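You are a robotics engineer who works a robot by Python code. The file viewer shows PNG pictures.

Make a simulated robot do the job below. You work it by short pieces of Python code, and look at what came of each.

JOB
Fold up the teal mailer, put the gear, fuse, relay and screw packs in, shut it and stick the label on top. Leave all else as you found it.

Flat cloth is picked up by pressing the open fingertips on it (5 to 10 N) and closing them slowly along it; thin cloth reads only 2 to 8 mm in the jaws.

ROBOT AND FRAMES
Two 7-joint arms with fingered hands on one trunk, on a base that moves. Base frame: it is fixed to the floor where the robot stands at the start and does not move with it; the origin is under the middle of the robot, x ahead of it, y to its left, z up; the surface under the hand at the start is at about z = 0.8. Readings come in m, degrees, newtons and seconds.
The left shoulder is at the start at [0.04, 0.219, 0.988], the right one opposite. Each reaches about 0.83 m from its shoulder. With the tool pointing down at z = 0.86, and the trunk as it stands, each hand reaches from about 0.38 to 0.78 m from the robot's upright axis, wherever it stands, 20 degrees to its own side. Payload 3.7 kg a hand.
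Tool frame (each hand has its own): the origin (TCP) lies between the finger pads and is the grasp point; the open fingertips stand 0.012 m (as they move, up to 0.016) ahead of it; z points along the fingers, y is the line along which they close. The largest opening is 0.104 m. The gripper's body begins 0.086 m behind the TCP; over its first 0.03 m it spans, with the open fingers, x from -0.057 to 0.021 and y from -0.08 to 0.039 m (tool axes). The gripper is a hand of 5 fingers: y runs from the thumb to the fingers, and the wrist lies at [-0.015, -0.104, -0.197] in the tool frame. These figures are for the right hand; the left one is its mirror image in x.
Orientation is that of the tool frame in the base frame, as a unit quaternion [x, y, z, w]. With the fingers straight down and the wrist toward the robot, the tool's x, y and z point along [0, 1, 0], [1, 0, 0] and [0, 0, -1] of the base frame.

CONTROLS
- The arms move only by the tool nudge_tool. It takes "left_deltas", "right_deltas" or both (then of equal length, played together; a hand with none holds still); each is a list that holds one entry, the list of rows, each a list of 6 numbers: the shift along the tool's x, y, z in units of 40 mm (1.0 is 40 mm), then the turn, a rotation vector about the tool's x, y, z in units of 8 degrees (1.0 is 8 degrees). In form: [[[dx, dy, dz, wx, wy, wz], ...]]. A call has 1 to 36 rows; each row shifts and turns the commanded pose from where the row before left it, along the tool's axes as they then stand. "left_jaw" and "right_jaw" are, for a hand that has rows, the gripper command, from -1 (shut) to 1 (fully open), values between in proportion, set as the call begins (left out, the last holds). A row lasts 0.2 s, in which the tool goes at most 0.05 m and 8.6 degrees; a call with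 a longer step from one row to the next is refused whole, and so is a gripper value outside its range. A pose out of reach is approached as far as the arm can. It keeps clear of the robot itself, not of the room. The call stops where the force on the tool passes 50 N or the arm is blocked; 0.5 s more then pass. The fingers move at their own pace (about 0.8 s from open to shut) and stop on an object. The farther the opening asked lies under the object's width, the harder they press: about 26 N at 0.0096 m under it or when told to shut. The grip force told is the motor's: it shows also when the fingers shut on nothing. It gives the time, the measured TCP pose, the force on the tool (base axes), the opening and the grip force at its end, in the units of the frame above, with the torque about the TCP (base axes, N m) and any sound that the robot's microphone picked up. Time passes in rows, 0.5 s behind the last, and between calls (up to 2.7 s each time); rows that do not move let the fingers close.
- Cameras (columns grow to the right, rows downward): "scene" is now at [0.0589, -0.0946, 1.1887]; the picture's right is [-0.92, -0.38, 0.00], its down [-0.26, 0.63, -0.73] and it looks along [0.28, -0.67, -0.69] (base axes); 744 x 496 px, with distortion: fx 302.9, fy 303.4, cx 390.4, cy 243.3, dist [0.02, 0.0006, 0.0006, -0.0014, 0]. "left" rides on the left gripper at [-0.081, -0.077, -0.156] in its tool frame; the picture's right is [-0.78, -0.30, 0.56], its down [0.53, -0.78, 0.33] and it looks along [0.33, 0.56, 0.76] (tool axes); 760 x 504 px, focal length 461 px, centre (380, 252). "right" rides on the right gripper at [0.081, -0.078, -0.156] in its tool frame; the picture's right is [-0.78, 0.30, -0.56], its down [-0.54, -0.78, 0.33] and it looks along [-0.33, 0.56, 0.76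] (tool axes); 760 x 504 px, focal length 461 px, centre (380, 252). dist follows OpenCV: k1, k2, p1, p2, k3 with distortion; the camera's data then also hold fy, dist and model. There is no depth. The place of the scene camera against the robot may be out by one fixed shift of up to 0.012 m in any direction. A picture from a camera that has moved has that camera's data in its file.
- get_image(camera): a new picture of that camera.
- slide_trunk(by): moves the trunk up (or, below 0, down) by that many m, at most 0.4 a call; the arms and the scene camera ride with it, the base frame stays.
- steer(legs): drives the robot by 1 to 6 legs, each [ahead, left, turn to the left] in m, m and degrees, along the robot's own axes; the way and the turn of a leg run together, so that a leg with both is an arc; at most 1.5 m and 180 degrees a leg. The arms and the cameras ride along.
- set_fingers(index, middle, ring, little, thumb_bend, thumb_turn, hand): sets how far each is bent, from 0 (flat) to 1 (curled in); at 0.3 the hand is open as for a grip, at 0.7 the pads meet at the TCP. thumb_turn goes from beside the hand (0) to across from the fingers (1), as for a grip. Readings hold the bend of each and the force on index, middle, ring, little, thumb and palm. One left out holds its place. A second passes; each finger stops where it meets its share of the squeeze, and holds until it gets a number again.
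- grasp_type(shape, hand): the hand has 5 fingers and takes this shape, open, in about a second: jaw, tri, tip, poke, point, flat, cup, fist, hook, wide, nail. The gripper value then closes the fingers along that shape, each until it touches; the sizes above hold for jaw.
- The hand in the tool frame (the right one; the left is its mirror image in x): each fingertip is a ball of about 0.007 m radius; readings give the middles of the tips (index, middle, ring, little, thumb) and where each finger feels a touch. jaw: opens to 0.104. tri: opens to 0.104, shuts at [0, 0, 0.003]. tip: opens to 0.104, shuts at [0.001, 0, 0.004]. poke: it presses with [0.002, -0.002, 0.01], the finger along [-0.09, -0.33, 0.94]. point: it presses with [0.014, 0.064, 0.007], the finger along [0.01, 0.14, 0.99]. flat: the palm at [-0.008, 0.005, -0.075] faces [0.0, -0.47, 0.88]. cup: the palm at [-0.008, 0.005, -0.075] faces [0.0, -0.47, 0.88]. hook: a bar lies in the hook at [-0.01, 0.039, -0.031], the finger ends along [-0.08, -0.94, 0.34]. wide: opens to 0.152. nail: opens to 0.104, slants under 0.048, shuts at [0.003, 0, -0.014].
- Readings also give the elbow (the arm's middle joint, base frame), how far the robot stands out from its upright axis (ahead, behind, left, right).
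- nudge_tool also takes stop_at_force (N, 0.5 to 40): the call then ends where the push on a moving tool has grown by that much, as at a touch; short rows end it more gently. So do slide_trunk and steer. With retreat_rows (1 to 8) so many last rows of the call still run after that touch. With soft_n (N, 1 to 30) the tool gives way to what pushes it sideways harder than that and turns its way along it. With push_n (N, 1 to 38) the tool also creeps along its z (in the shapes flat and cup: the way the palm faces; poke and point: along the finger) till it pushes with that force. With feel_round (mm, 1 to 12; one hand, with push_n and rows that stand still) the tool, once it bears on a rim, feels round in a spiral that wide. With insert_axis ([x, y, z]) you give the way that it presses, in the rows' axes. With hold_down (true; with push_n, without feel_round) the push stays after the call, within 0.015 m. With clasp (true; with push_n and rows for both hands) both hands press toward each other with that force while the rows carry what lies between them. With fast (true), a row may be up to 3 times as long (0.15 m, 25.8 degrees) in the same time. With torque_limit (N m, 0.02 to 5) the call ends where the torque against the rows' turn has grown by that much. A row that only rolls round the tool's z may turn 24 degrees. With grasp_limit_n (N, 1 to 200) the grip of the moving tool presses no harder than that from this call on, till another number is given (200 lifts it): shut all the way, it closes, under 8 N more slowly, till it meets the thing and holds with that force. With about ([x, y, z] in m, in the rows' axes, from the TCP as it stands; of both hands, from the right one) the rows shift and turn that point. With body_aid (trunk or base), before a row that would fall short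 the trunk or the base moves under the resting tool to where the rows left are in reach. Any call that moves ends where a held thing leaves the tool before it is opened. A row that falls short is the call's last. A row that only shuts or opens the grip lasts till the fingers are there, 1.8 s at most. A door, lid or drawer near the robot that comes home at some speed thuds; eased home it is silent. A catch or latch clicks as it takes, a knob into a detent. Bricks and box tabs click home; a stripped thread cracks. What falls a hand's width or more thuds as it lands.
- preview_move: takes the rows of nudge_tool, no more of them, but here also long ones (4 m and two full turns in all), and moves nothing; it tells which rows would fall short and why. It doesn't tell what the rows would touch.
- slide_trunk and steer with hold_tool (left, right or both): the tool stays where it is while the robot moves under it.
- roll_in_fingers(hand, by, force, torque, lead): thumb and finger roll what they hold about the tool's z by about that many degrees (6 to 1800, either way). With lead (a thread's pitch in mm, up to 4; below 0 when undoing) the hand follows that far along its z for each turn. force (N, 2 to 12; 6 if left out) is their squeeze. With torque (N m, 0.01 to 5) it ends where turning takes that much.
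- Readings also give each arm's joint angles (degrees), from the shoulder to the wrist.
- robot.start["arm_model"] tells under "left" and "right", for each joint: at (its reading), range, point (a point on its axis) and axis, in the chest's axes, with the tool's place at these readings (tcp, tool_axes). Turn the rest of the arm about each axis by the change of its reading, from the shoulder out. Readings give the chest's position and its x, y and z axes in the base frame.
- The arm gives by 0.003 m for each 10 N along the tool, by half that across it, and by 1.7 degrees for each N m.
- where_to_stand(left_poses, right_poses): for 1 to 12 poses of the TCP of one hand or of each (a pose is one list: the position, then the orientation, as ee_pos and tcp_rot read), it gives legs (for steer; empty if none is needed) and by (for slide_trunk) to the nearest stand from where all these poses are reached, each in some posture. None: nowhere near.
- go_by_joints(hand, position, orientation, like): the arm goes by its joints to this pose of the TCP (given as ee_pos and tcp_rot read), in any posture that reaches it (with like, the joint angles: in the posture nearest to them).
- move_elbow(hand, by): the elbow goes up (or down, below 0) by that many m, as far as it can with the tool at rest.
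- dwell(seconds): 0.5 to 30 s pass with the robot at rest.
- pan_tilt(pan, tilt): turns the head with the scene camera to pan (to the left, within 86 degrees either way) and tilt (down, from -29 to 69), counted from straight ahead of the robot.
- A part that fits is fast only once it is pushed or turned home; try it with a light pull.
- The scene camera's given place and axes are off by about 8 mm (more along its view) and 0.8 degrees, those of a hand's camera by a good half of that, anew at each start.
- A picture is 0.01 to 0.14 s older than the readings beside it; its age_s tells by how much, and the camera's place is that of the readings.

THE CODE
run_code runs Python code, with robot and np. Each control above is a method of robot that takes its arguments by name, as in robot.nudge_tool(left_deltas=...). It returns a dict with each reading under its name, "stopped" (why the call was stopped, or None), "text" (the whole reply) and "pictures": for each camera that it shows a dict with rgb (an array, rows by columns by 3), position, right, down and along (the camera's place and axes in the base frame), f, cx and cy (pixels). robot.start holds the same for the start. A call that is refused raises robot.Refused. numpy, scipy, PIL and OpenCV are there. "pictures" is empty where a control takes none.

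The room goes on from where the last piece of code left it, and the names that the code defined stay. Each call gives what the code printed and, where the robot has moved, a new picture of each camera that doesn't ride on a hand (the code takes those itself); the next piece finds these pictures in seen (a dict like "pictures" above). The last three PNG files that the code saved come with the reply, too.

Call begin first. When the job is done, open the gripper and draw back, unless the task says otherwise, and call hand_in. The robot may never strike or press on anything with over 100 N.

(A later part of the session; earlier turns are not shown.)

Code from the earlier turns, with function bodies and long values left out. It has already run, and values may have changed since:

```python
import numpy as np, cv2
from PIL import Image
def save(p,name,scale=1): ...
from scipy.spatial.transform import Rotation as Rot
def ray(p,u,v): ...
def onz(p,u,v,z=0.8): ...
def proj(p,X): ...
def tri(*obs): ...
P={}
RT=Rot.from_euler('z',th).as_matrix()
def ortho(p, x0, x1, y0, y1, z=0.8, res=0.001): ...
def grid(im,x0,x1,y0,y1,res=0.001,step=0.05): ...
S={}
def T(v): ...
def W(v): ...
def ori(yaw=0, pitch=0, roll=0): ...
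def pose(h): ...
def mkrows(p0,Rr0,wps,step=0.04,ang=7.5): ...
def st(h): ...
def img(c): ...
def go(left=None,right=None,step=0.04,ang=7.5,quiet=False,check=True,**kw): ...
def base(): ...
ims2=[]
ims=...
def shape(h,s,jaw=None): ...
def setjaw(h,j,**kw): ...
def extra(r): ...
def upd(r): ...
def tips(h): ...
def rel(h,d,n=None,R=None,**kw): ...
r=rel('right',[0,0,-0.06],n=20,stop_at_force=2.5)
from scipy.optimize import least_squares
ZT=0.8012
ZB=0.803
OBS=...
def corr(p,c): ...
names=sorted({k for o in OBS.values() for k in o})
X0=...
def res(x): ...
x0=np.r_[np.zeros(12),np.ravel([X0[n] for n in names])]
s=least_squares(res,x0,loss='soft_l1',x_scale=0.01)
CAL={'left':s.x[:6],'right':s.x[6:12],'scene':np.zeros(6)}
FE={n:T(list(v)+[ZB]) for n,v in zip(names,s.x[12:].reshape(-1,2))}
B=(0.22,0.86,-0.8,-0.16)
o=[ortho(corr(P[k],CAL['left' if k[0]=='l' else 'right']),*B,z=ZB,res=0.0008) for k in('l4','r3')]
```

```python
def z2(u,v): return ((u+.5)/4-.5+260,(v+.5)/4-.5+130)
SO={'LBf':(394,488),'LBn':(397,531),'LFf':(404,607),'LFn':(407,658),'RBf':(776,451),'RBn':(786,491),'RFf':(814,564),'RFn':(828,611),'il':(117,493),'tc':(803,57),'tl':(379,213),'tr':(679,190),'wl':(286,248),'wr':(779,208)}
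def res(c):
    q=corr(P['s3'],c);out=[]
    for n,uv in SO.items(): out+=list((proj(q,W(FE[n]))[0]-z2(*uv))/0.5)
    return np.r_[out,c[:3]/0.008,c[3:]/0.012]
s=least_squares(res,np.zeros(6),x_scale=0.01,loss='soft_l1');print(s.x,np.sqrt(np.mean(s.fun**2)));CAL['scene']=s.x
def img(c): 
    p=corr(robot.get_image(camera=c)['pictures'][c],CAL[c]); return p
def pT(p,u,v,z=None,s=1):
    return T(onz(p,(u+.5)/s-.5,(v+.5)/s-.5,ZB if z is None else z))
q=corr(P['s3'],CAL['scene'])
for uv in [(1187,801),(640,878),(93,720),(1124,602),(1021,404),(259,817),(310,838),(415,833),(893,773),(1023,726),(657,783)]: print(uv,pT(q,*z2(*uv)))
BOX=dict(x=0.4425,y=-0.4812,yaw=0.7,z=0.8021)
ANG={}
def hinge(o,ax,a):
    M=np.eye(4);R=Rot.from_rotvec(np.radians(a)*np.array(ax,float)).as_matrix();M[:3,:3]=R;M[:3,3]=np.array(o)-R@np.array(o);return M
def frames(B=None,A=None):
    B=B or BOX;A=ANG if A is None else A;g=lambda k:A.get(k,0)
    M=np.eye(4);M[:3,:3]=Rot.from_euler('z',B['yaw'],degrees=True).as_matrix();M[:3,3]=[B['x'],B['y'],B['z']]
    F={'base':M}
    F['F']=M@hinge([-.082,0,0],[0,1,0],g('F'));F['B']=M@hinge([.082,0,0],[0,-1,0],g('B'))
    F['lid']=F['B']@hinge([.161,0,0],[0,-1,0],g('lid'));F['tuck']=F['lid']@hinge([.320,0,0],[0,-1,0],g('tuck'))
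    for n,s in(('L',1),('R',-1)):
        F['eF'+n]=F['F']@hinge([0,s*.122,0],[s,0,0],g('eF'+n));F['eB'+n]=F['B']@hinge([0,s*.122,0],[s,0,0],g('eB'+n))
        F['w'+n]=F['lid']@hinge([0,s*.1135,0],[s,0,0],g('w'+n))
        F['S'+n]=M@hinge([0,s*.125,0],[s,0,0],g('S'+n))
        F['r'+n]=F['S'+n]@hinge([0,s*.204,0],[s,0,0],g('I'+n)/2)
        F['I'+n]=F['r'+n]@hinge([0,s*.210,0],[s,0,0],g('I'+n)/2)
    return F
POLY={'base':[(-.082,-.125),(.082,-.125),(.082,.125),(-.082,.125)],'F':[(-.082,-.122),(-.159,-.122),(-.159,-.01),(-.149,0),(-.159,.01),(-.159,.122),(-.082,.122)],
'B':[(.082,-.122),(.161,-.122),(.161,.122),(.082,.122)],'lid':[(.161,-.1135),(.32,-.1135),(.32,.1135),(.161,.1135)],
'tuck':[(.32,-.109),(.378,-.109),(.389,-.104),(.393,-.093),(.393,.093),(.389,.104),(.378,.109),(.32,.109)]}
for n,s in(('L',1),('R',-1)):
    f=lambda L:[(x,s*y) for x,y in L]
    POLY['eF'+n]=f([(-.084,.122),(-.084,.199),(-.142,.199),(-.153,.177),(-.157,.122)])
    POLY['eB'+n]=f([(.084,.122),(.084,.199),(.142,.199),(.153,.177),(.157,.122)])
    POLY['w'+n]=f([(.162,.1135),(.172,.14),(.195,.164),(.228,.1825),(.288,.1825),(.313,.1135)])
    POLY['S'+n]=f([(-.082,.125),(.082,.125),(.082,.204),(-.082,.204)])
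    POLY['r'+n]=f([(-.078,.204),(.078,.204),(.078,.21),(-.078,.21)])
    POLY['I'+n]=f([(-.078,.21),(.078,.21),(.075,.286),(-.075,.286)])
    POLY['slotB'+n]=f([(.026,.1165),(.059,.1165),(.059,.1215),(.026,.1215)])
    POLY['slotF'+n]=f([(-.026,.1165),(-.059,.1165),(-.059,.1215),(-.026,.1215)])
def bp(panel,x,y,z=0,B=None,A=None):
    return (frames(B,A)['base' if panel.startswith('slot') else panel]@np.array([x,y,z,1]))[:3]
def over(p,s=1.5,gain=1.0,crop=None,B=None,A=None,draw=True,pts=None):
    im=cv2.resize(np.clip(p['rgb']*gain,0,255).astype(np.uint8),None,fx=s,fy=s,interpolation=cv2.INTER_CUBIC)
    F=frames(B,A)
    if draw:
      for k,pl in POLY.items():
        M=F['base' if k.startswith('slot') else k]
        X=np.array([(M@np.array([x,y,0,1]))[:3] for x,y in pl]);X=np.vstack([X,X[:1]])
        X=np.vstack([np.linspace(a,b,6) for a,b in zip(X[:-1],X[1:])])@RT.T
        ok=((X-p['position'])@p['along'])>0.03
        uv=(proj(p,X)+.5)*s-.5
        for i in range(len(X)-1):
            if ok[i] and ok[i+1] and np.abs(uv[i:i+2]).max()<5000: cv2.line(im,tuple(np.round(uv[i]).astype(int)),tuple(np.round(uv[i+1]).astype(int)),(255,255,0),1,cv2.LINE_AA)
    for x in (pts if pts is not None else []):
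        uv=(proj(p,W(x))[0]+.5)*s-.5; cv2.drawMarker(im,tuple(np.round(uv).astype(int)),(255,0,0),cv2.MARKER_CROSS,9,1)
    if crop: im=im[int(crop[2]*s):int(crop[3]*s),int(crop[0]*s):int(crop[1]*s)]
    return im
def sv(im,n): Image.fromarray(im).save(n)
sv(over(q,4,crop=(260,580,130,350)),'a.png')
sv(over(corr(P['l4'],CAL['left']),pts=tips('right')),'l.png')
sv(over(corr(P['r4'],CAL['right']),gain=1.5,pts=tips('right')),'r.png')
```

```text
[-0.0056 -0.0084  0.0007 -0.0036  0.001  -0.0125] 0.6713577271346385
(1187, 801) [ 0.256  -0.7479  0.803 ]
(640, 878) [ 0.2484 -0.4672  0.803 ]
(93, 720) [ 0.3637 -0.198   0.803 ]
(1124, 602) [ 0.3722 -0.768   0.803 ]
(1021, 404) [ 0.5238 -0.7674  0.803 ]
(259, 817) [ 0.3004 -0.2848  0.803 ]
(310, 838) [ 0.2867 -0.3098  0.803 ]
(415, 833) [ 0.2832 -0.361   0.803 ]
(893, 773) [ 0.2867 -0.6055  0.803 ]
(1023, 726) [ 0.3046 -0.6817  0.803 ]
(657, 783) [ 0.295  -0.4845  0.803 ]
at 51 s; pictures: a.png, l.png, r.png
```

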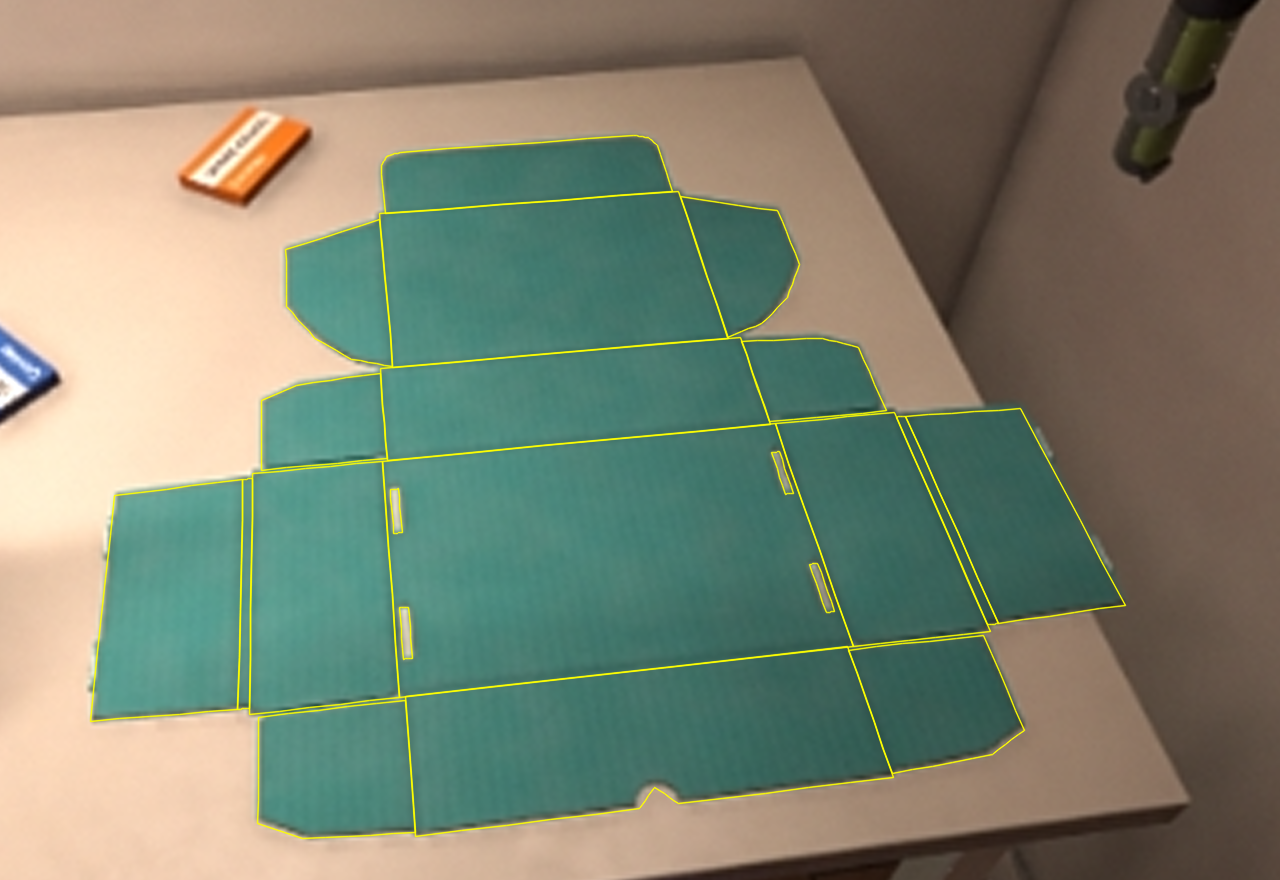

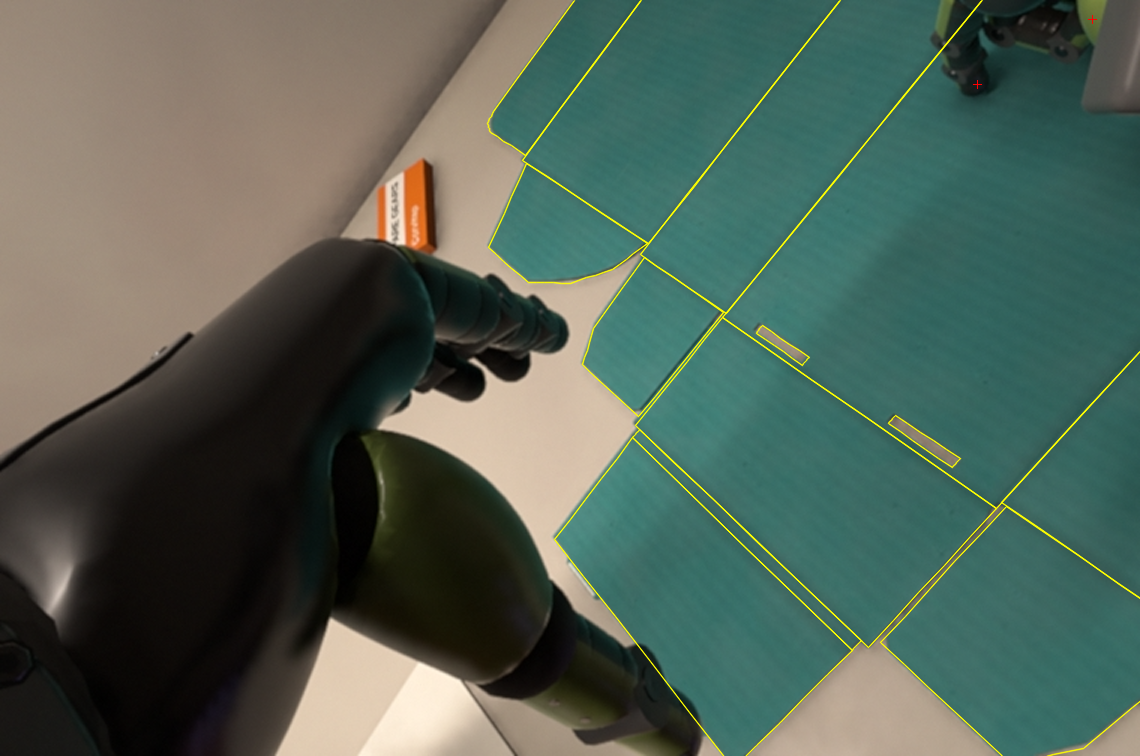

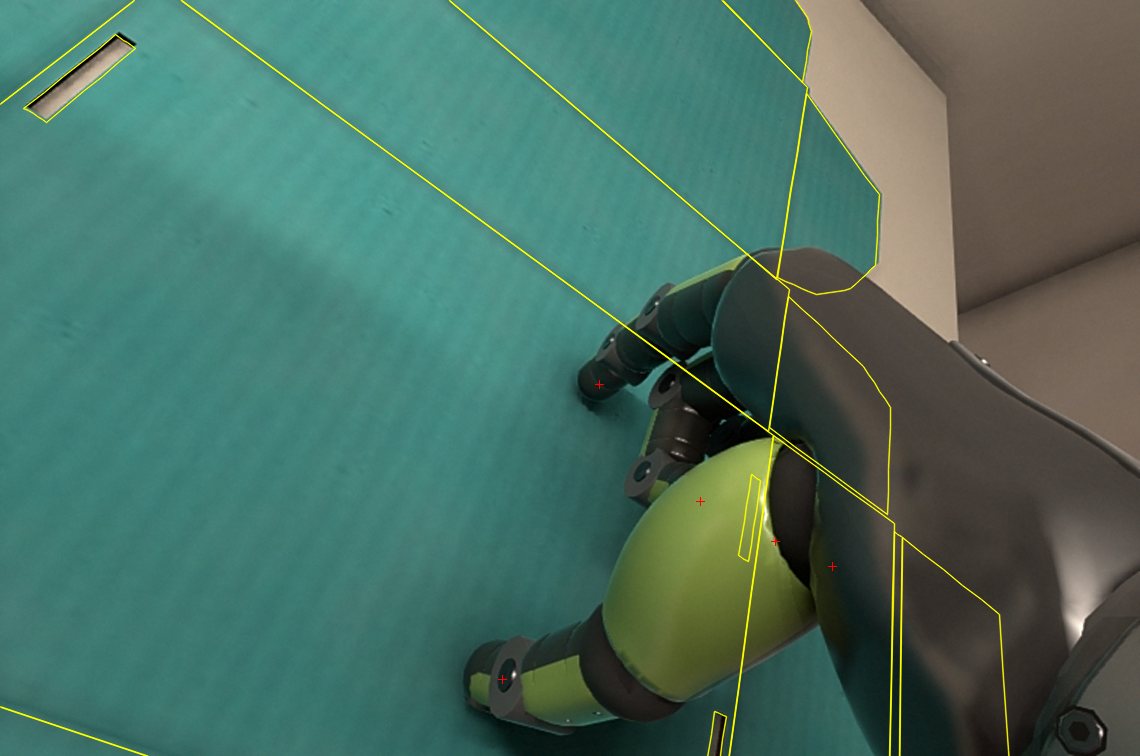

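```python
def goto(h,p,R,**kw):
    return go(**{h:(p,R)},**kw)
def press(h,n=6,rows=5):
    r=upd(robot.nudge_tool(**{h+'_deltas':[[[0]*6]*rows]},push_n=n,hold_down=True));extra(r);st(h);return r
rel('right',[0,0,0.03],quiet=True)
setjaw('right',0.0)
goto('right',[0.48,-0.56,0.84],ori(45,0))
goto('right',[0.48,-0.56,0.819],ori(45,0))
press('right',8,10)
shape('left','nail',-0.3)
print(S['left_fingertips'],S['left_width'])
goto('left',[0.295,-0.39,0.87],ori(0,6))
goto('left',[0.295,-0.39,0.825],ori(0,6))
print(tips('left'))
def shots(l=True,r=True,s=None,draw=True,gl=1.2,gr=1.6,pts=None):
    if l: P['l']=img('left');sv(over(P['l'],gain=gl,draw=draw,pts=pts),'l.png')
    if r: P['r']=img('right');sv(over(P['r'],gain=gr,draw=draw,pts=pts),'r.png')
    P['s']=img('scene')
    if s: sv(over(P['s'],s=1140/(s[1]-s[0]),crop=s,gain=1.15,draw=draw,pts=pts),'s.png')
shots(s=(220,560,200,430),draw=False)
```

```text
R p[ 0.4803 -0.5605  0.8422] z[ 0.  0. -1.] y[0.7  0.71 0.  ] F[0.4 0.2 0.7] w0.0515 ff[0.0, 0.0, 0.1, 0.0, 0.0, 0.0] el[ 0.17 -0.8   1.  ] q[57.6, 45.1, -55.6, 89.6, 73.3, -62.4, -9.8]
R p[ 0.4785 -0.5598  0.8156] z[-0.   -0.01 -1.  ] y[ 0.71  0.7  -0.  ] F[ 0.1 -0.5 -0.2] w0.0515 ff[0.1, 0.0, 0.0, 0.0, 0.0, 0.0] el[ 0.17 -0.8   1.  ] q[56.0, 44.9, -57.6, 88.6, 71.9, -59.5, -9.7]
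   >> None [] ['right_touch: [[0.0032, 0.0351, 0.012], -, -, -, [0.004, -0.0378, 0.0116]]']
R p[ 0.4795 -0.5597  0.8152] z[ 0. -0. -1.] y[0.71 0.7  0.  ] F[-2.7 -0.7  7.9] w0.0513 ff[5.3, 0.0, 0.0, 0.1, 2.0, 0.1] el[ 0.17 -0.8   0.99] q[55.6, 44.7, -57.4, 88.1, 71.9, -58.8, -10.2]
   >> None [] ['right_touch: [[0.0028, 0.0393, 0.0119], -, -, -, [0.0037, -0.0379, 0.0118]]']
   >> None [] ['right_touch: [[0.0031, 0.039, 0.0117], -, -, -, [0.0028, -0.043, 0.0119]]']
[[-0.0016, 0.0248, -0.0139], [0.0099, -0.0044, -0.0468], [0.0249, -0.0072, -0.0558], [0.0357, -0.0074, -0.0617], [-0.001, -0.0261, -0.0156]] 0.0354
   >> None [] ['right_touch: [[0.003, 0.0349, 0.0119], -, -, -, [0.0039, -0.0365, 0.0119]]']
L p[ 0.2968 -0.3898  0.8697] z[ 0.11 -0.   -0.99] y[0.99 0.   0.11] F[0.6 0.2 0.1] w0.0361 ff[0.1, 0.0, 0.0, 0.1, 0.0, 0.2] el[ 0.26 -0.1   1.03] q[74.3, 13.6, -90.6, 126.2, 32.9, -108.4, 102.1]
   >> None [] ['right_touch: [[0.0025, 0.0346, 0.012], -, -, -, [0.0035, -0.0357, 0.012]]']
L p[ 0.2944 -0.3902  0.8243] z[ 0.1   0.   -0.99] y[0.99 0.   0.1 ] F[-0.5  0.5  0.6] w0.0361 ff[0.0, 0.1, 0.1, 0.0, 0.1, 0.0] el[ 0.25 -0.1   1.01] q[70.2, 14.0, -96.4, 123.6, 26.4, -104.4, 103.7]
[[ 0.3176 -0.3918  0.8407]
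 [ 0.2852 -0.3804  0.8704]
 [ 0.2815 -0.3654  0.8791]
 [ 0.2807 -0.3546  0.885 ]
 [ 0.2668 -0.3912  0.8372]]
at 63 s; pictures: scene, l.png, r.png, s.png
```

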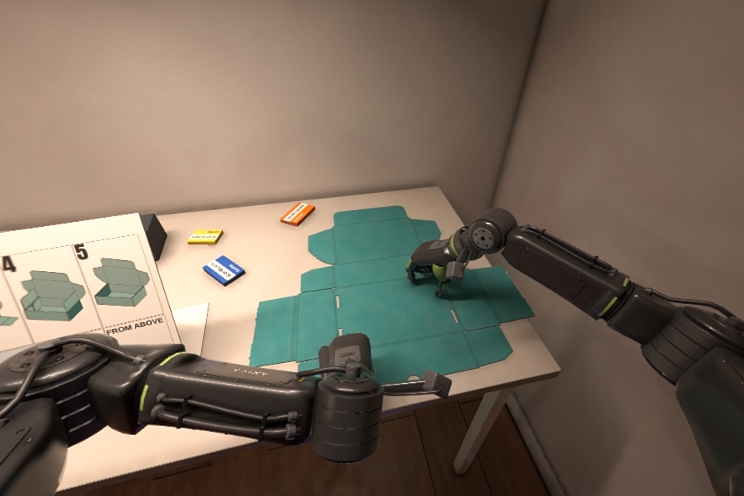

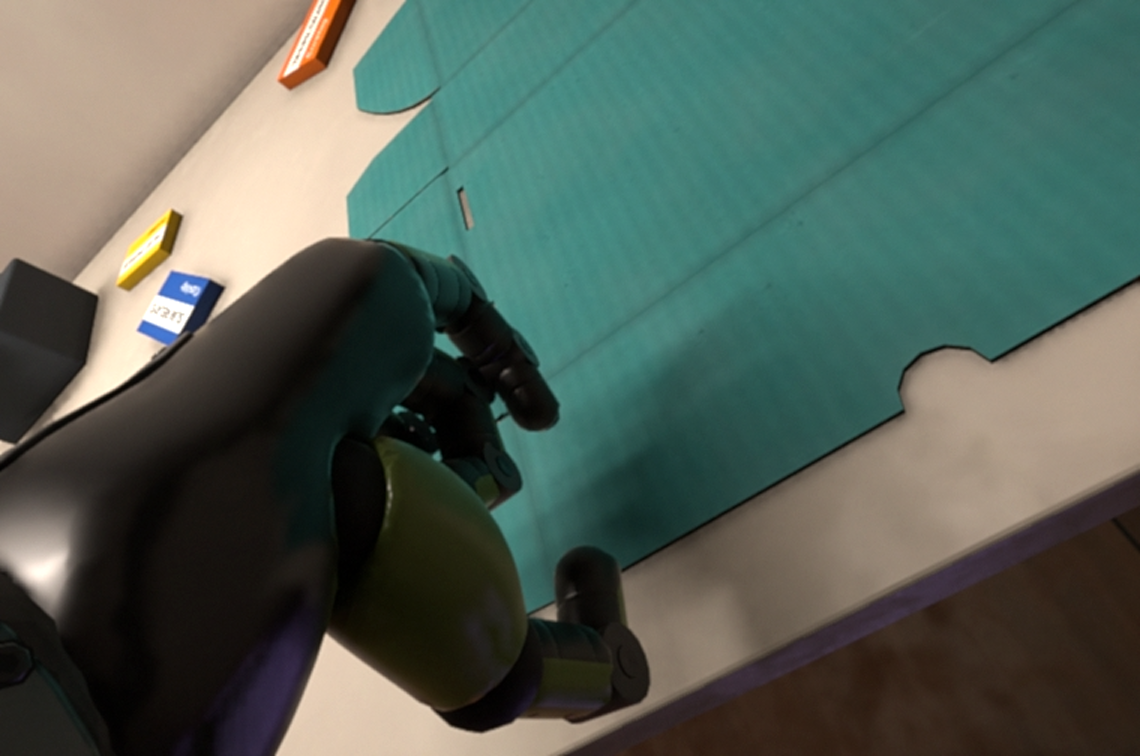

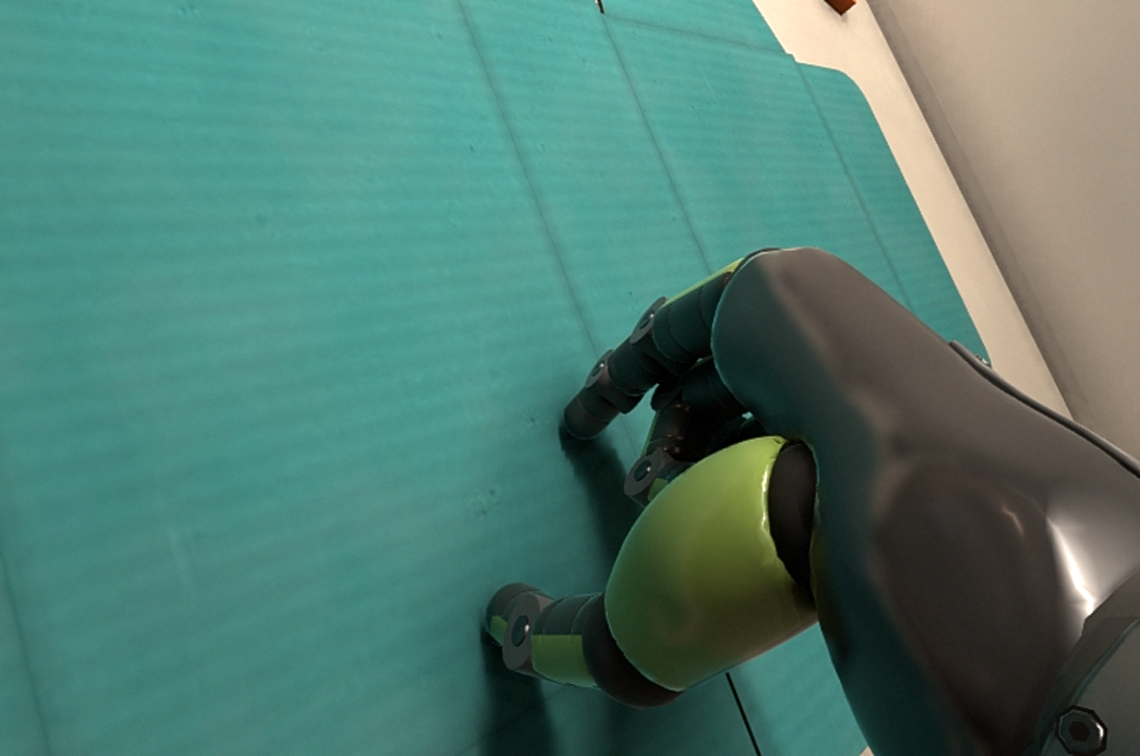

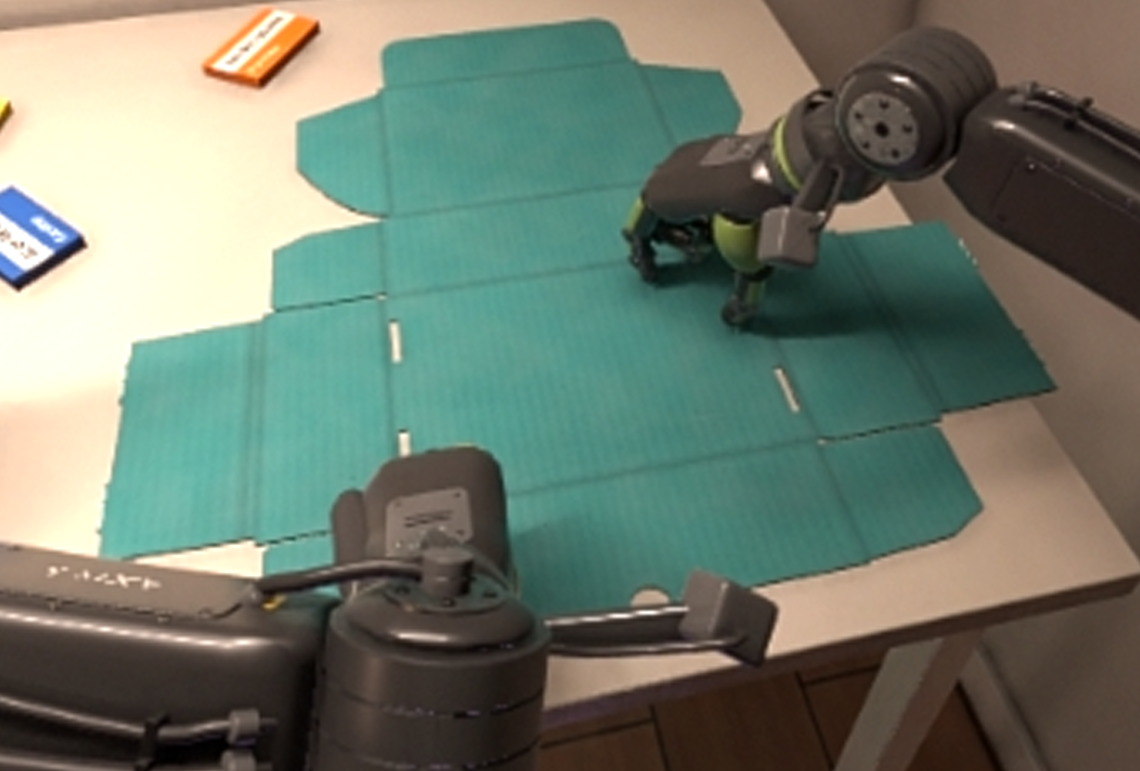

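```python
CMD={}
def touches(h):
    t=S.get(h+'_touch')
    return t
def extra(r):
    keys=('time_s','left_','right_','trunk travel','robot x','stands out','chest ','head pan','left joints allow','right joints allow')
    t=[l for l in r['text'].split('\n') if not l.startswith(keys) and l.strip()]
    if t: print('   >>',t)
    elif r.get('stopped'): print('   >>',r['stopped'])
def st(h):
    p,R=pose(h)
    e=(' err%s'%np.round((p-CMD[h][0])*1000,1)) if h in CMD else ''
    print(f"{h[0].upper()} p{p}{e} z{np.round(R[:,2],2)} y{np.round(R[:,1],2)} F{np.round(T(S[h+'_wrist_force']),1)} w{S[h+'_width']} ff{S[h+'_finger forces']} el{np.round(T(S[h+'_elbow']),2)} q{np.round(S[h+'_joint angles']).astype(int).tolist()}")
    t=S.get(h+'_touch')
    if t is not None:
        print('     touch',[(i,np.array(x),p+R@np.array(x)) for i,x in enumerate(t) if isinstance(x,(list,tuple,np.ndarray)) and len(x)==3] if not isinstance(t,str) else t)
def cmd(h): return CMD[h] if h in CMD else pose(h)
def go(left=None,right=None,step=0.04,ang=7.5,quiet=False,check=True,tail=1,**kw):
    rows={};end={}
    for h,w in (('left',left),('right',right)):
        if w is None: continue
        if isinstance(w,tuple): w=[w]
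        p,R=cmd(h); rows[h]=mkrows(p,R,w,step,ang)
        Re=R
        for x in w:
            if x[1] is not None: Re=x[1]
        end[h]=(np.array(w[-1][0],float),Re)
    n=max(len(v) for v in rows.values())
    if n%36: n+=min(tail,36-n%36)
    for h in rows: rows[h]+= [[0.]*6]*(n-len(rows[h]))
    r=None
    for i in range(0,n,36):
        a={h+'_deltas':[v[i:i+36]] for h,v in rows.items()}
        if check:
            pv=robot.preview_move(**a)
            if 'every row is in reach' not in pv['text']:
                if i>0:
                    for h in rows: CMD.pop(h,None)
                print('PREVIEW:',pv['text']); raise Exception('unreachable')
        r=upd(robot.nudge_tool(**a,**kw)); extra(r)
        if r['stopped']: break
    for h in rows:
        if r['stopped'] or 'push_n' in kw or 'soft_n' in kw or np.linalg.norm(pose(h)[0]-end[h][0])>0.012: CMD.pop(h,None)
        else: CMD[h]=end[h]
    if not quiet:
        for h in rows: st(h)
    return r
def rel(h,d,n=None,R=None,**kw):
    p,R_=cmd(h); w=(p+np.array(d),R if R is not None else R_)+((n,) if n else ())
    return go(**{h:w},**kw)
def press(h,n=6,rows=5,**kw):
    r=upd(robot.nudge_tool(**{h+'_deltas':[[[0]*6]*rows]},push_n=n,hold_down=True,**kw));CMD.pop(h,None);extra(r);st(h);return r
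def wait(t=0.5,hs=()):
    r=upd(robot.dwell(seconds=t));extra(r)
    for h in hs: st(h)
wait(0.5)
print(type(S.get('right_touch')),S.get('right_touch'))
rel('left',[0,0,-0.02])
r=rel('left',[0,0,-0.016],n=16,stop_at_force=2)
print(tips('left'))
shots(r=False,draw=False)
```

```text
<class 'list'> [[0.0034, 0.0368, 0.0126], None, None, None, [0.0034, -0.0363, 0.012]]
L p[ 0.2947 -0.3906  0.8043] err[ 0.  -0.3 -0.3] z[ 0.1   0.   -0.99] y[0.99 0.   0.1 ] F[-0.1 -1.2  0.9] w0.0361 ff[0.0, 0.0, 0.0, 0.0, 0.0, 0.1] el[ 0.25 -0.09  1.  ] q[68, 14, -99, 122, 23, -102, 104]
   >> ["stopped in row 12 (left hand): the force on the tool changed by as much as was asked; the commanded pose now lies on the row's line, as far along as the tool got"]
L p[ 0.2943 -0.3902  0.7964] z[ 0.1  -0.   -0.99] y[ 0.99 -0.    0.1 ] F[-1.  -0.4 -0.2] w0.0366 ff[0.0, 0.0, 0.0, 0.0, 0.1, 0.1] el[ 0.24 -0.09  1.  ] q[68, 14, -100, 121, 22, -102, 104]
[[ 0.3176 -0.3918  0.8127]
 [ 0.2852 -0.3803  0.8425]
 [ 0.2815 -0.3653  0.8512]
 [ 0.2807 -0.3545  0.857 ]
 [ 0.2664 -0.3922  0.8086]]
at 67 s; pictures: scene, l.png
```

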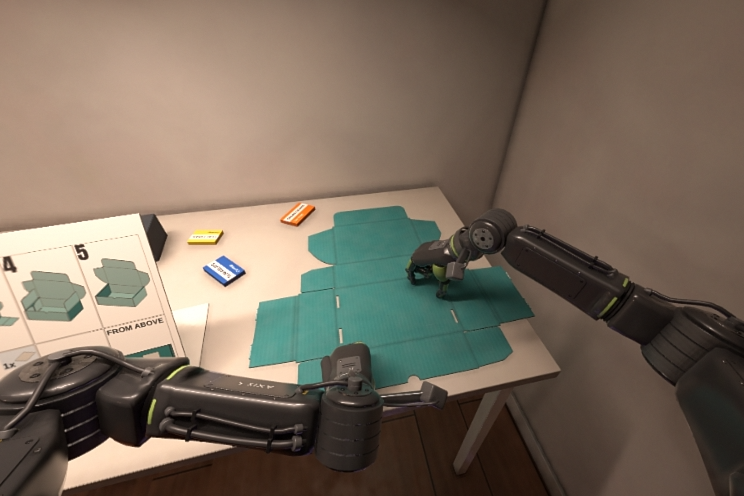

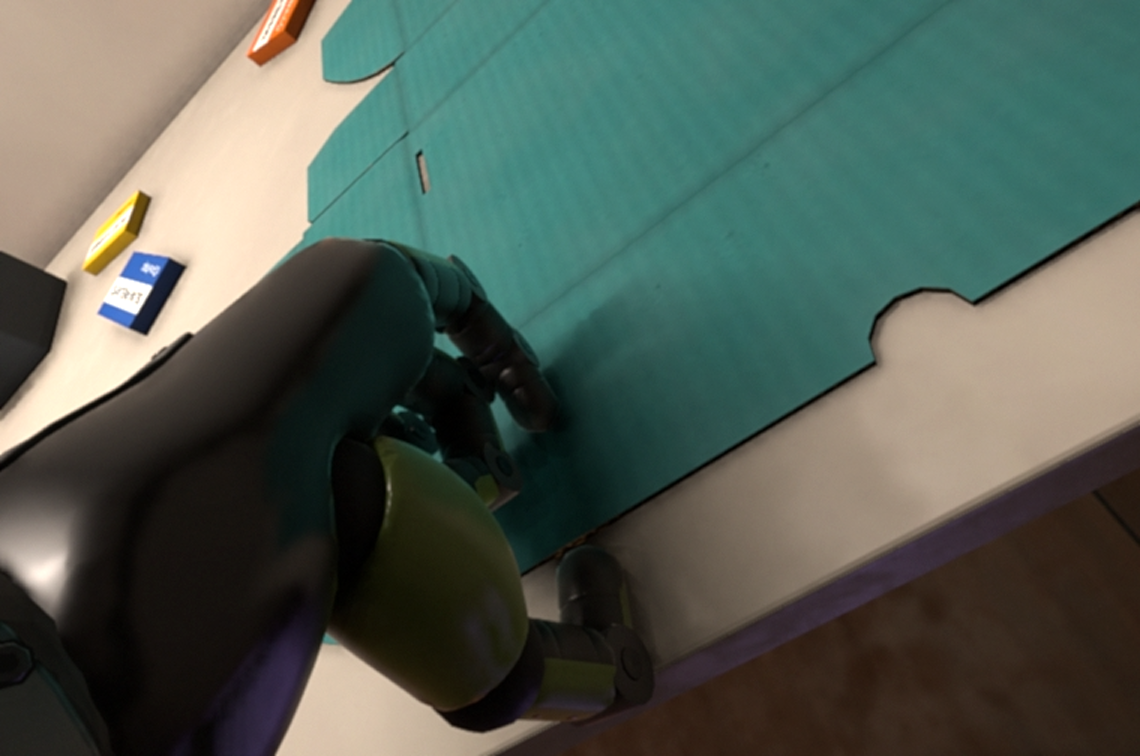

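```python
r=rel('left',[0,0,-0.0012],n=2)
print(tips('left')[[0,4]])
for i in range(3):
    r=rel('left',[0.005,0,0],n=4)
    print(tips('left')[[0,4]])
st('right')
shots(r=False,draw=False)
```

```text
L p[ 0.2939 -0.3907  0.7961] err[-0.3 -0.5  0.9] z[ 0.1  -0.   -0.99] y[ 0.99 -0.    0.1 ] F[-0.4  1.   3. ] w0.0366 ff[0.0, 0.1, 0.0, 0.0, 2.3, 0.0] el[ 0.24 -0.09  1.  ] q[67, 14, -100, 121, 22, -101, 104]
     touch [(4, array([ 0.0023, -0.0277, -0.0082]), array([ 0.2655, -0.3884,  0.8015]))]
[[ 0.3172 -0.3923  0.8124]
 [ 0.2661 -0.3927  0.8083]]
L p[ 0.2979 -0.3917  0.7949] err[-1.4 -1.4 -0.3] z[ 0.1  -0.   -0.99] y[ 0.99 -0.    0.1 ] F[-1.8  0.1  5.1] w0.036 ff[0.0, 0.0, 0.0, 0.0, 4.8, 0.0] el[ 0.24 -0.09  1.  ] q[68, 14, -99, 120, 23, -101, 104]
     touch [(4, array([ 0.0015, -0.0284, -0.0072]), array([ 0.2689, -0.3902,  0.7992]))]
[[ 0.3212 -0.3933  0.8112]
 [ 0.2704 -0.392   0.8079]]
L p[ 0.3016 -0.3923  0.7954] err[-2.7 -2.1  0.2] z[ 0.1 -0.  -1. ] y[ 1.  -0.   0.1] F[-3.  -0.5  6.1] w0.0367 ff[0.0, 0.0, 0.0, 0.1, 6.9, 0.0] el[ 0.24 -0.09  1.  ] q[68, 14, -99, 120, 23, -100, 103]
     touch [(4, array([ 0.002 , -0.0265, -0.0076]), array([ 0.2745, -0.3902,  0.8004]))]
[[ 0.3249 -0.3939  0.8116]
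 [ 0.2742 -0.3926  0.8085]]
L p[ 0.306  -0.3915  0.7962] err[-3.3 -1.2  1. ] z[ 0.1 -0.  -1. ] y[ 1.  -0.   0.1] F[-4.5  0.3  5.2] w0.0366 ff[0.0, 0.0, 0.0, 0.0, 8.0, 0.1] el[ 0.24 -0.09  1.  ] q[68, 15, -98, 119, 23, -99, 102]
     touch [(4, array([ 0.0021, -0.0278, -0.0067]), array([ 0.2777, -0.3893,  0.8001]))]
[[ 0.3293 -0.3931  0.8125]
 [ 0.2779 -0.3935  0.8083]]
R p[ 0.4796 -0.559   0.8151] z[ 0. -0. -1.] y[0.71 0.7  0.  ] F[ 0.2 -1.   7.2] w0.0506 ff[4.5, 0.0, 0.0, 0.1, 3.5, 0.0] el[ 0.17 -0.8   1.  ] q[56, 44, -58, 88, 72, -59, -10]
     touch [(0, array([0.0026, 0.0356, 0.0112]), array([ 0.5031, -0.5322,  0.8039])), (4, array([ 0.0037, -0.0385,  0.0122]), array([ 0.4497, -0.5835,  0.8029]))]
at 72 s; pictures: scene, l.png
```

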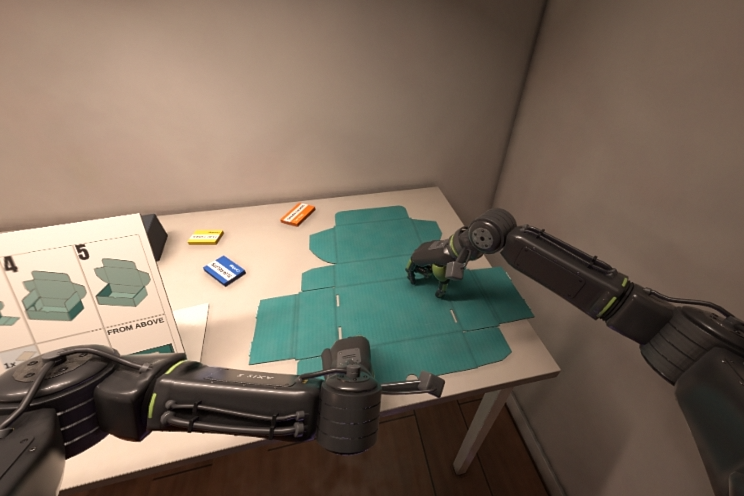

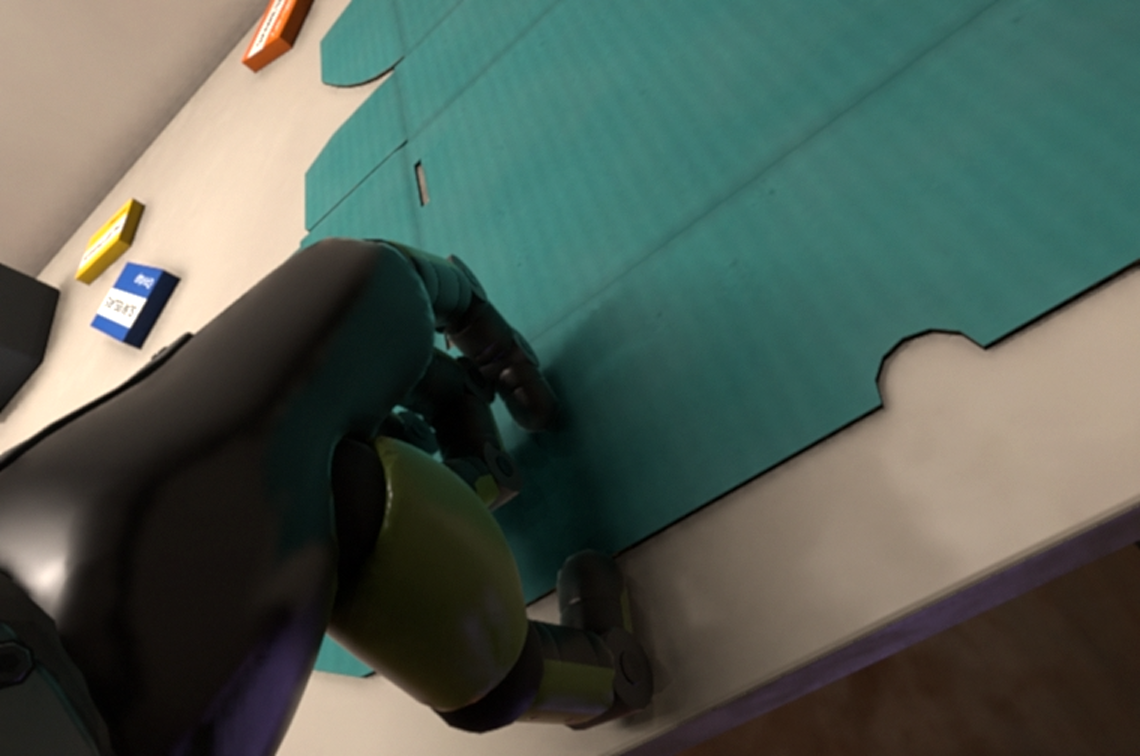

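```python
r=rel('left',[0.001,0,0.012],n=8)
print(tips('left')[[0,4]])
shots(r=False,draw=True)
```

```text
L p[ 0.309  -0.3897  0.8058] err[-1.3  0.5 -1.4] z[ 0.1   0.   -0.99] y[0.99 0.   0.1 ] F[-0.5 -0.1 -0.6] w0.0359 ff[0.0, 0.1, 0.0, 0.0, 0.0, 0.1] el[ 0.25 -0.09  1.  ] q[69, 15, -97, 120, 24, -100, 102]
[[ 0.3322 -0.3913  0.8222]
 [ 0.282  -0.3926  0.8182]]
at 74 s; pictures: scene, l.png
```

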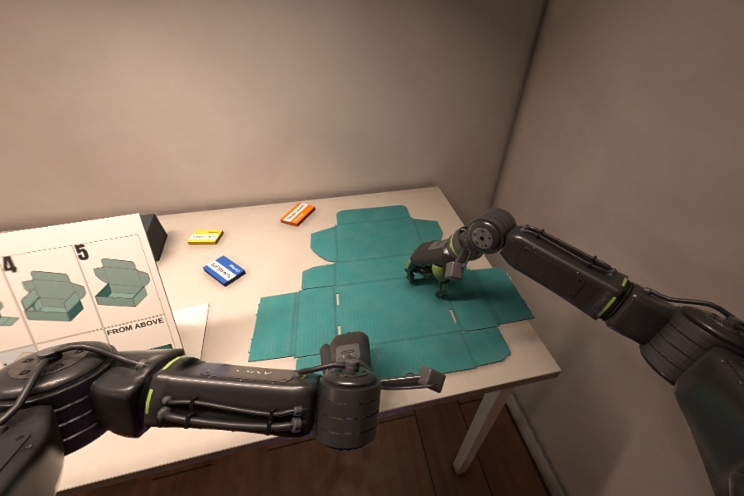

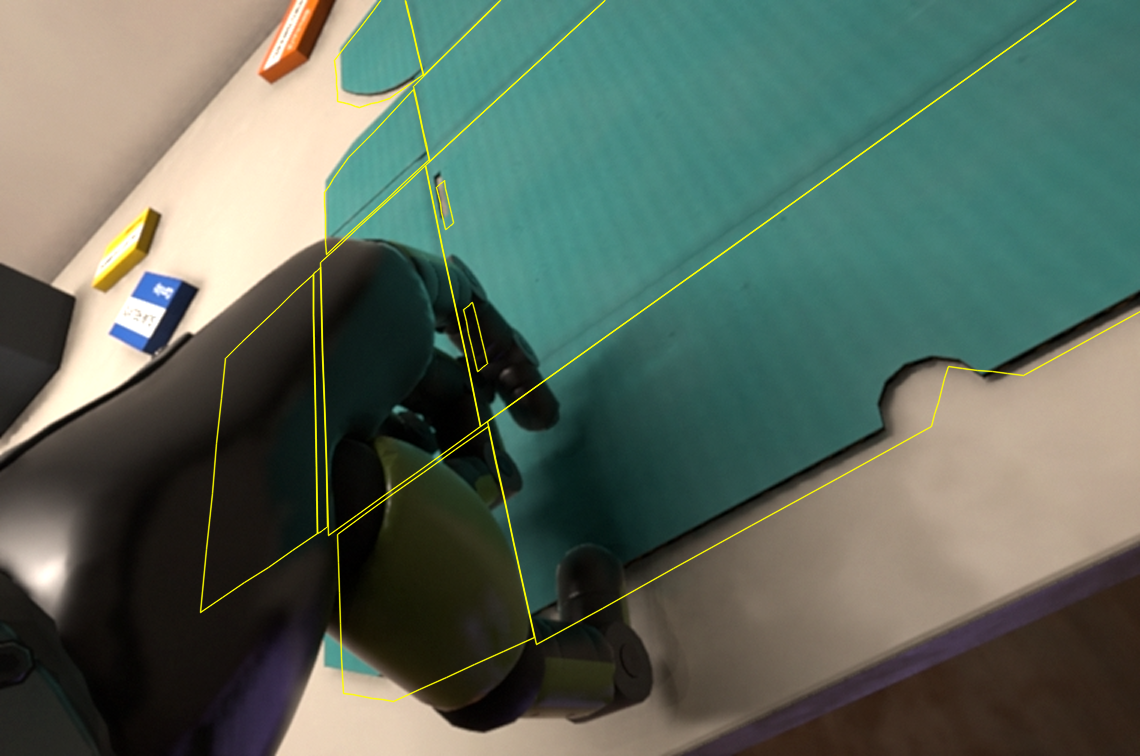

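```python
sv(over(P['l'],s=3,gain=1.8,crop=(300,760,200,504),draw=False),'l.png')
sv(over(P['s'],s=4,gain=1.2,crop=(240,560,260,420),draw=False),'s.png')
wait(1,['left'])
```

```text
L p[ 0.3089 -0.39    0.8057] err[-1.4  0.3 -1.5] z[ 0.1   0.   -0.99] y[ 0.99 -0.    0.1 ] F[ 1.1 -0.1  1. ] w0.0359 ff[0.1, 0.0, 0.1, 0.0, 0.0, 0.0] el[ 0.25 -0.09  1.  ] q[69, 15, -97, 120, 24, -100, 102]
at 75 s; pictures: scene, l.png, s.png
```

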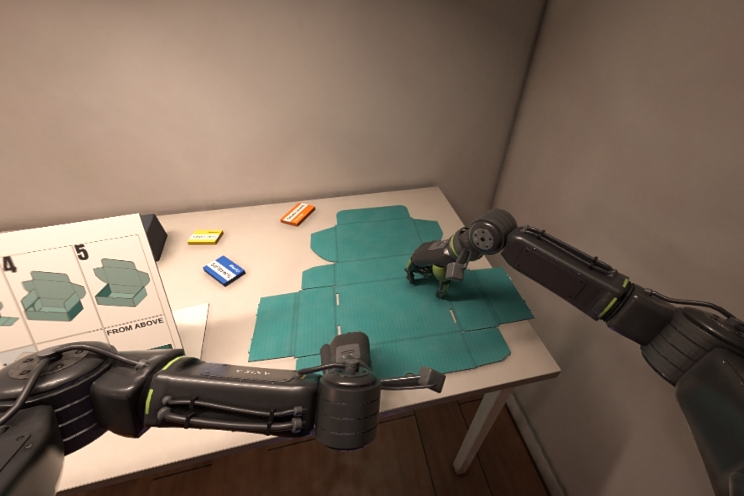

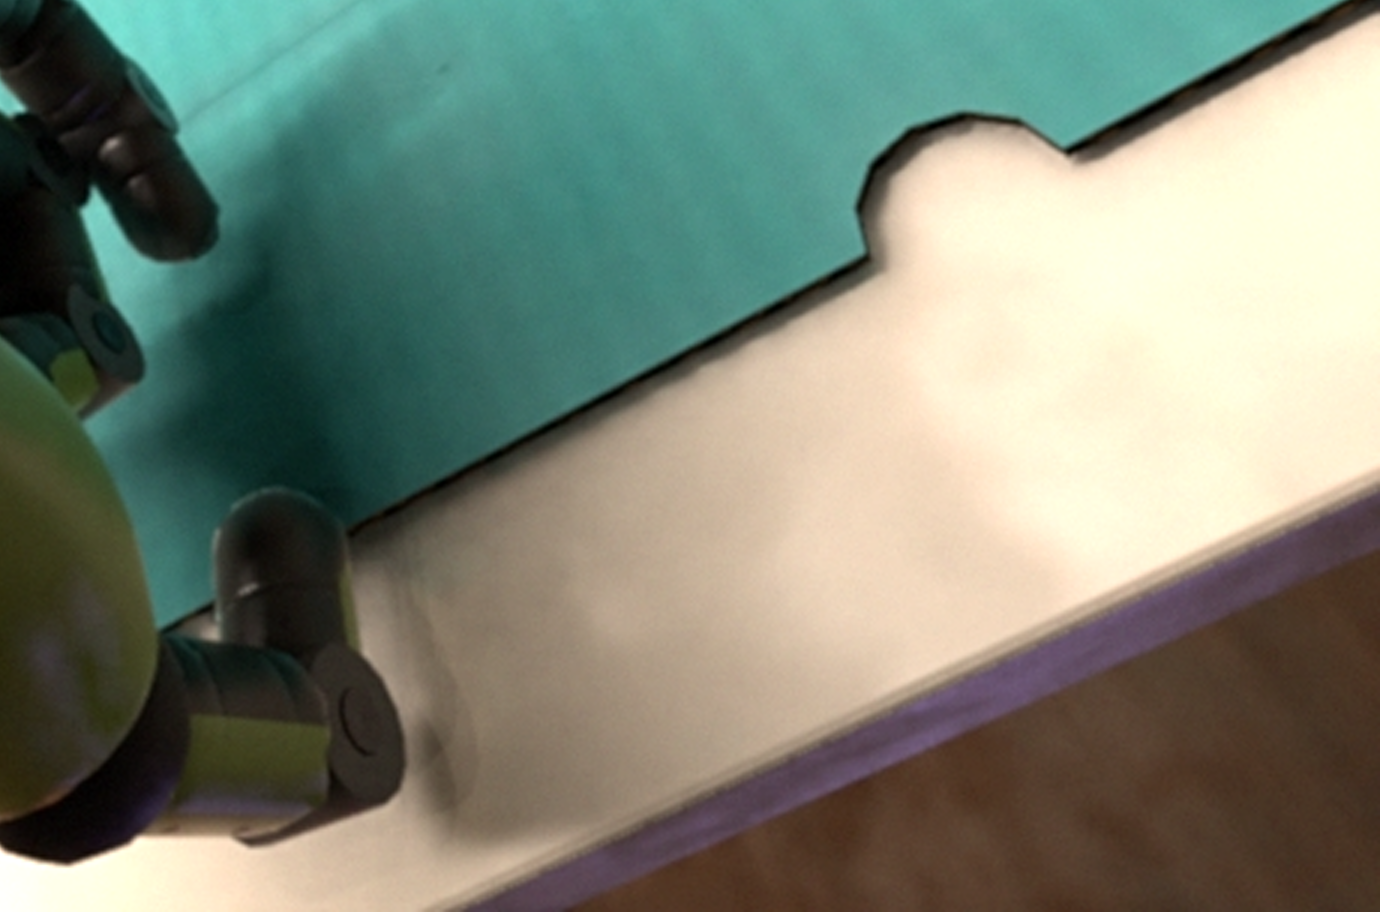

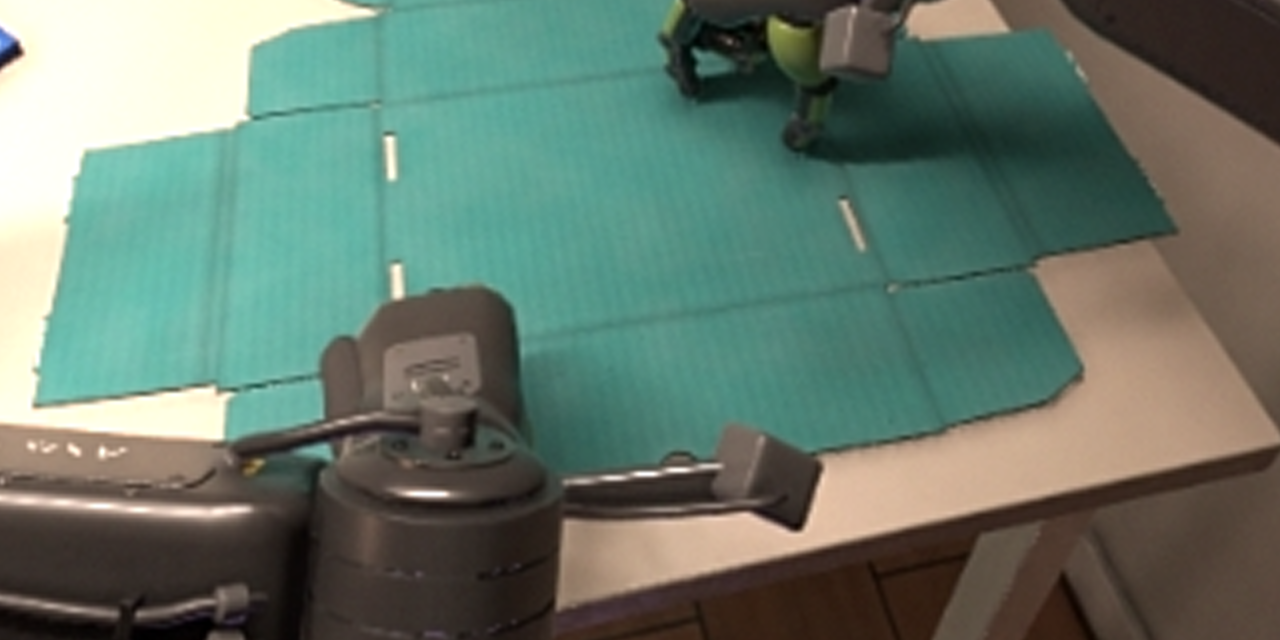

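```python
from scipy.optimize import minimize
def masks(p):
    a=cv2.GaussianBlur(p['rgb'].astype(np.float32),(0,0),0.6);r,g,b=a[...,0],a[...,1],a[...,2]
    teal=(g>r*1.25)&(b>r*1.15)&(g>30)&(b>0.75*g)&(b<1.2*g)
    tab=(r>g*1.05)&(g>=b*0.98)&(r>75)&(g>r*0.7)
    return teal,tab
def render(p,B,A,ss=2):
    h,w=p['rgb'].shape[:2];m=np.zeros((h*ss,w*ss),np.uint8);F=frames(B,A)
    keys=['base','slotBL','slotBR','slotFL','slotFR']+[k for k in POLY if k!='base' and not k.startswith('slot')]
    for k in keys:
        M=F['base' if k.startswith('slot') else k];pl=np.array(POLY[k])
        X=(np.c_[pl,np.zeros(len(pl)),np.ones(len(pl))]@M.T)[:,:3]@RT.T
        if ((X-p['position'])@p['along']).min()<0.02: continue
        uv=np.clip((proj(p,X)+.5)*ss-.5,-2e4,2e4)
        cv2.fillPoly(m,[np.round(uv*16).astype(np.int32)],0 if k.startswith('slot') else 255,cv2.LINE_8,4)
    return cv2.resize(m,(w,h),interpolation=cv2.INTER_AREA).astype(np.float32)/255
def fit(ps,keys,apply=True,scale=1):
    ms=[masks(p) for p in ps]
    sc={'x':.004,'y':.004,'z':.003,'yaw':1.5}
    def unpack(v):
        B=dict(BOX);A=dict(ANG)
        for k,d in zip(keys,v):
            if k in B: B[k]+=d*sc[k]
            else: A[k]=A.get(k,0)+d*5
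        return B,A
    def cost(v):
        B,A=unpack(v);c=0
        for p,(te,ta) in zip(ps,ms):
            m=render(p,B,A);c+=((1-m[te]).sum()+m[ta].sum())*(3 if p['f']<400 else 1)
        return c
    n=len(keys);v=np.zeros(n)
    for sz in (scale,0.3):
        s=minimize(cost,v,method='Nelder-Mead',options=dict(initial_simplex=np.vstack([v,v+sz*np.eye(n)]),xatol=0.03,fatol=1,maxfev=90*n));v=s.x
    B,A=unpack(v);print('fit cost %.0f -> %.0f'%(cost(np.zeros(n)),s.fun),{k:round(float((B if k in B else A)[k]),4 if k in 'xyz' else 1) for k in keys})
    if apply: BOX.update(B);ANG.update(A)
import time;t=time.time()
fit([P['l'],P['s']],['x','y','yaw','F']);print(time.time()-t)
sv(over(P['l'],gain=1.3),'l.png');sv(over(P['s'],s=4,gain=1.2,crop=(240,560,200,420)),'s.png')
print(bp('F',-.159,.09))
```

```text
fit cost 12935 -> 6523 {'x': 0.4495, 'y': -0.4804, 'yaw': -0.6, 'F': -4.3}
2.599783182144165
[ 0.2918 -0.3886  0.7963]
at 75 s; pictures: l.png, s.png
```

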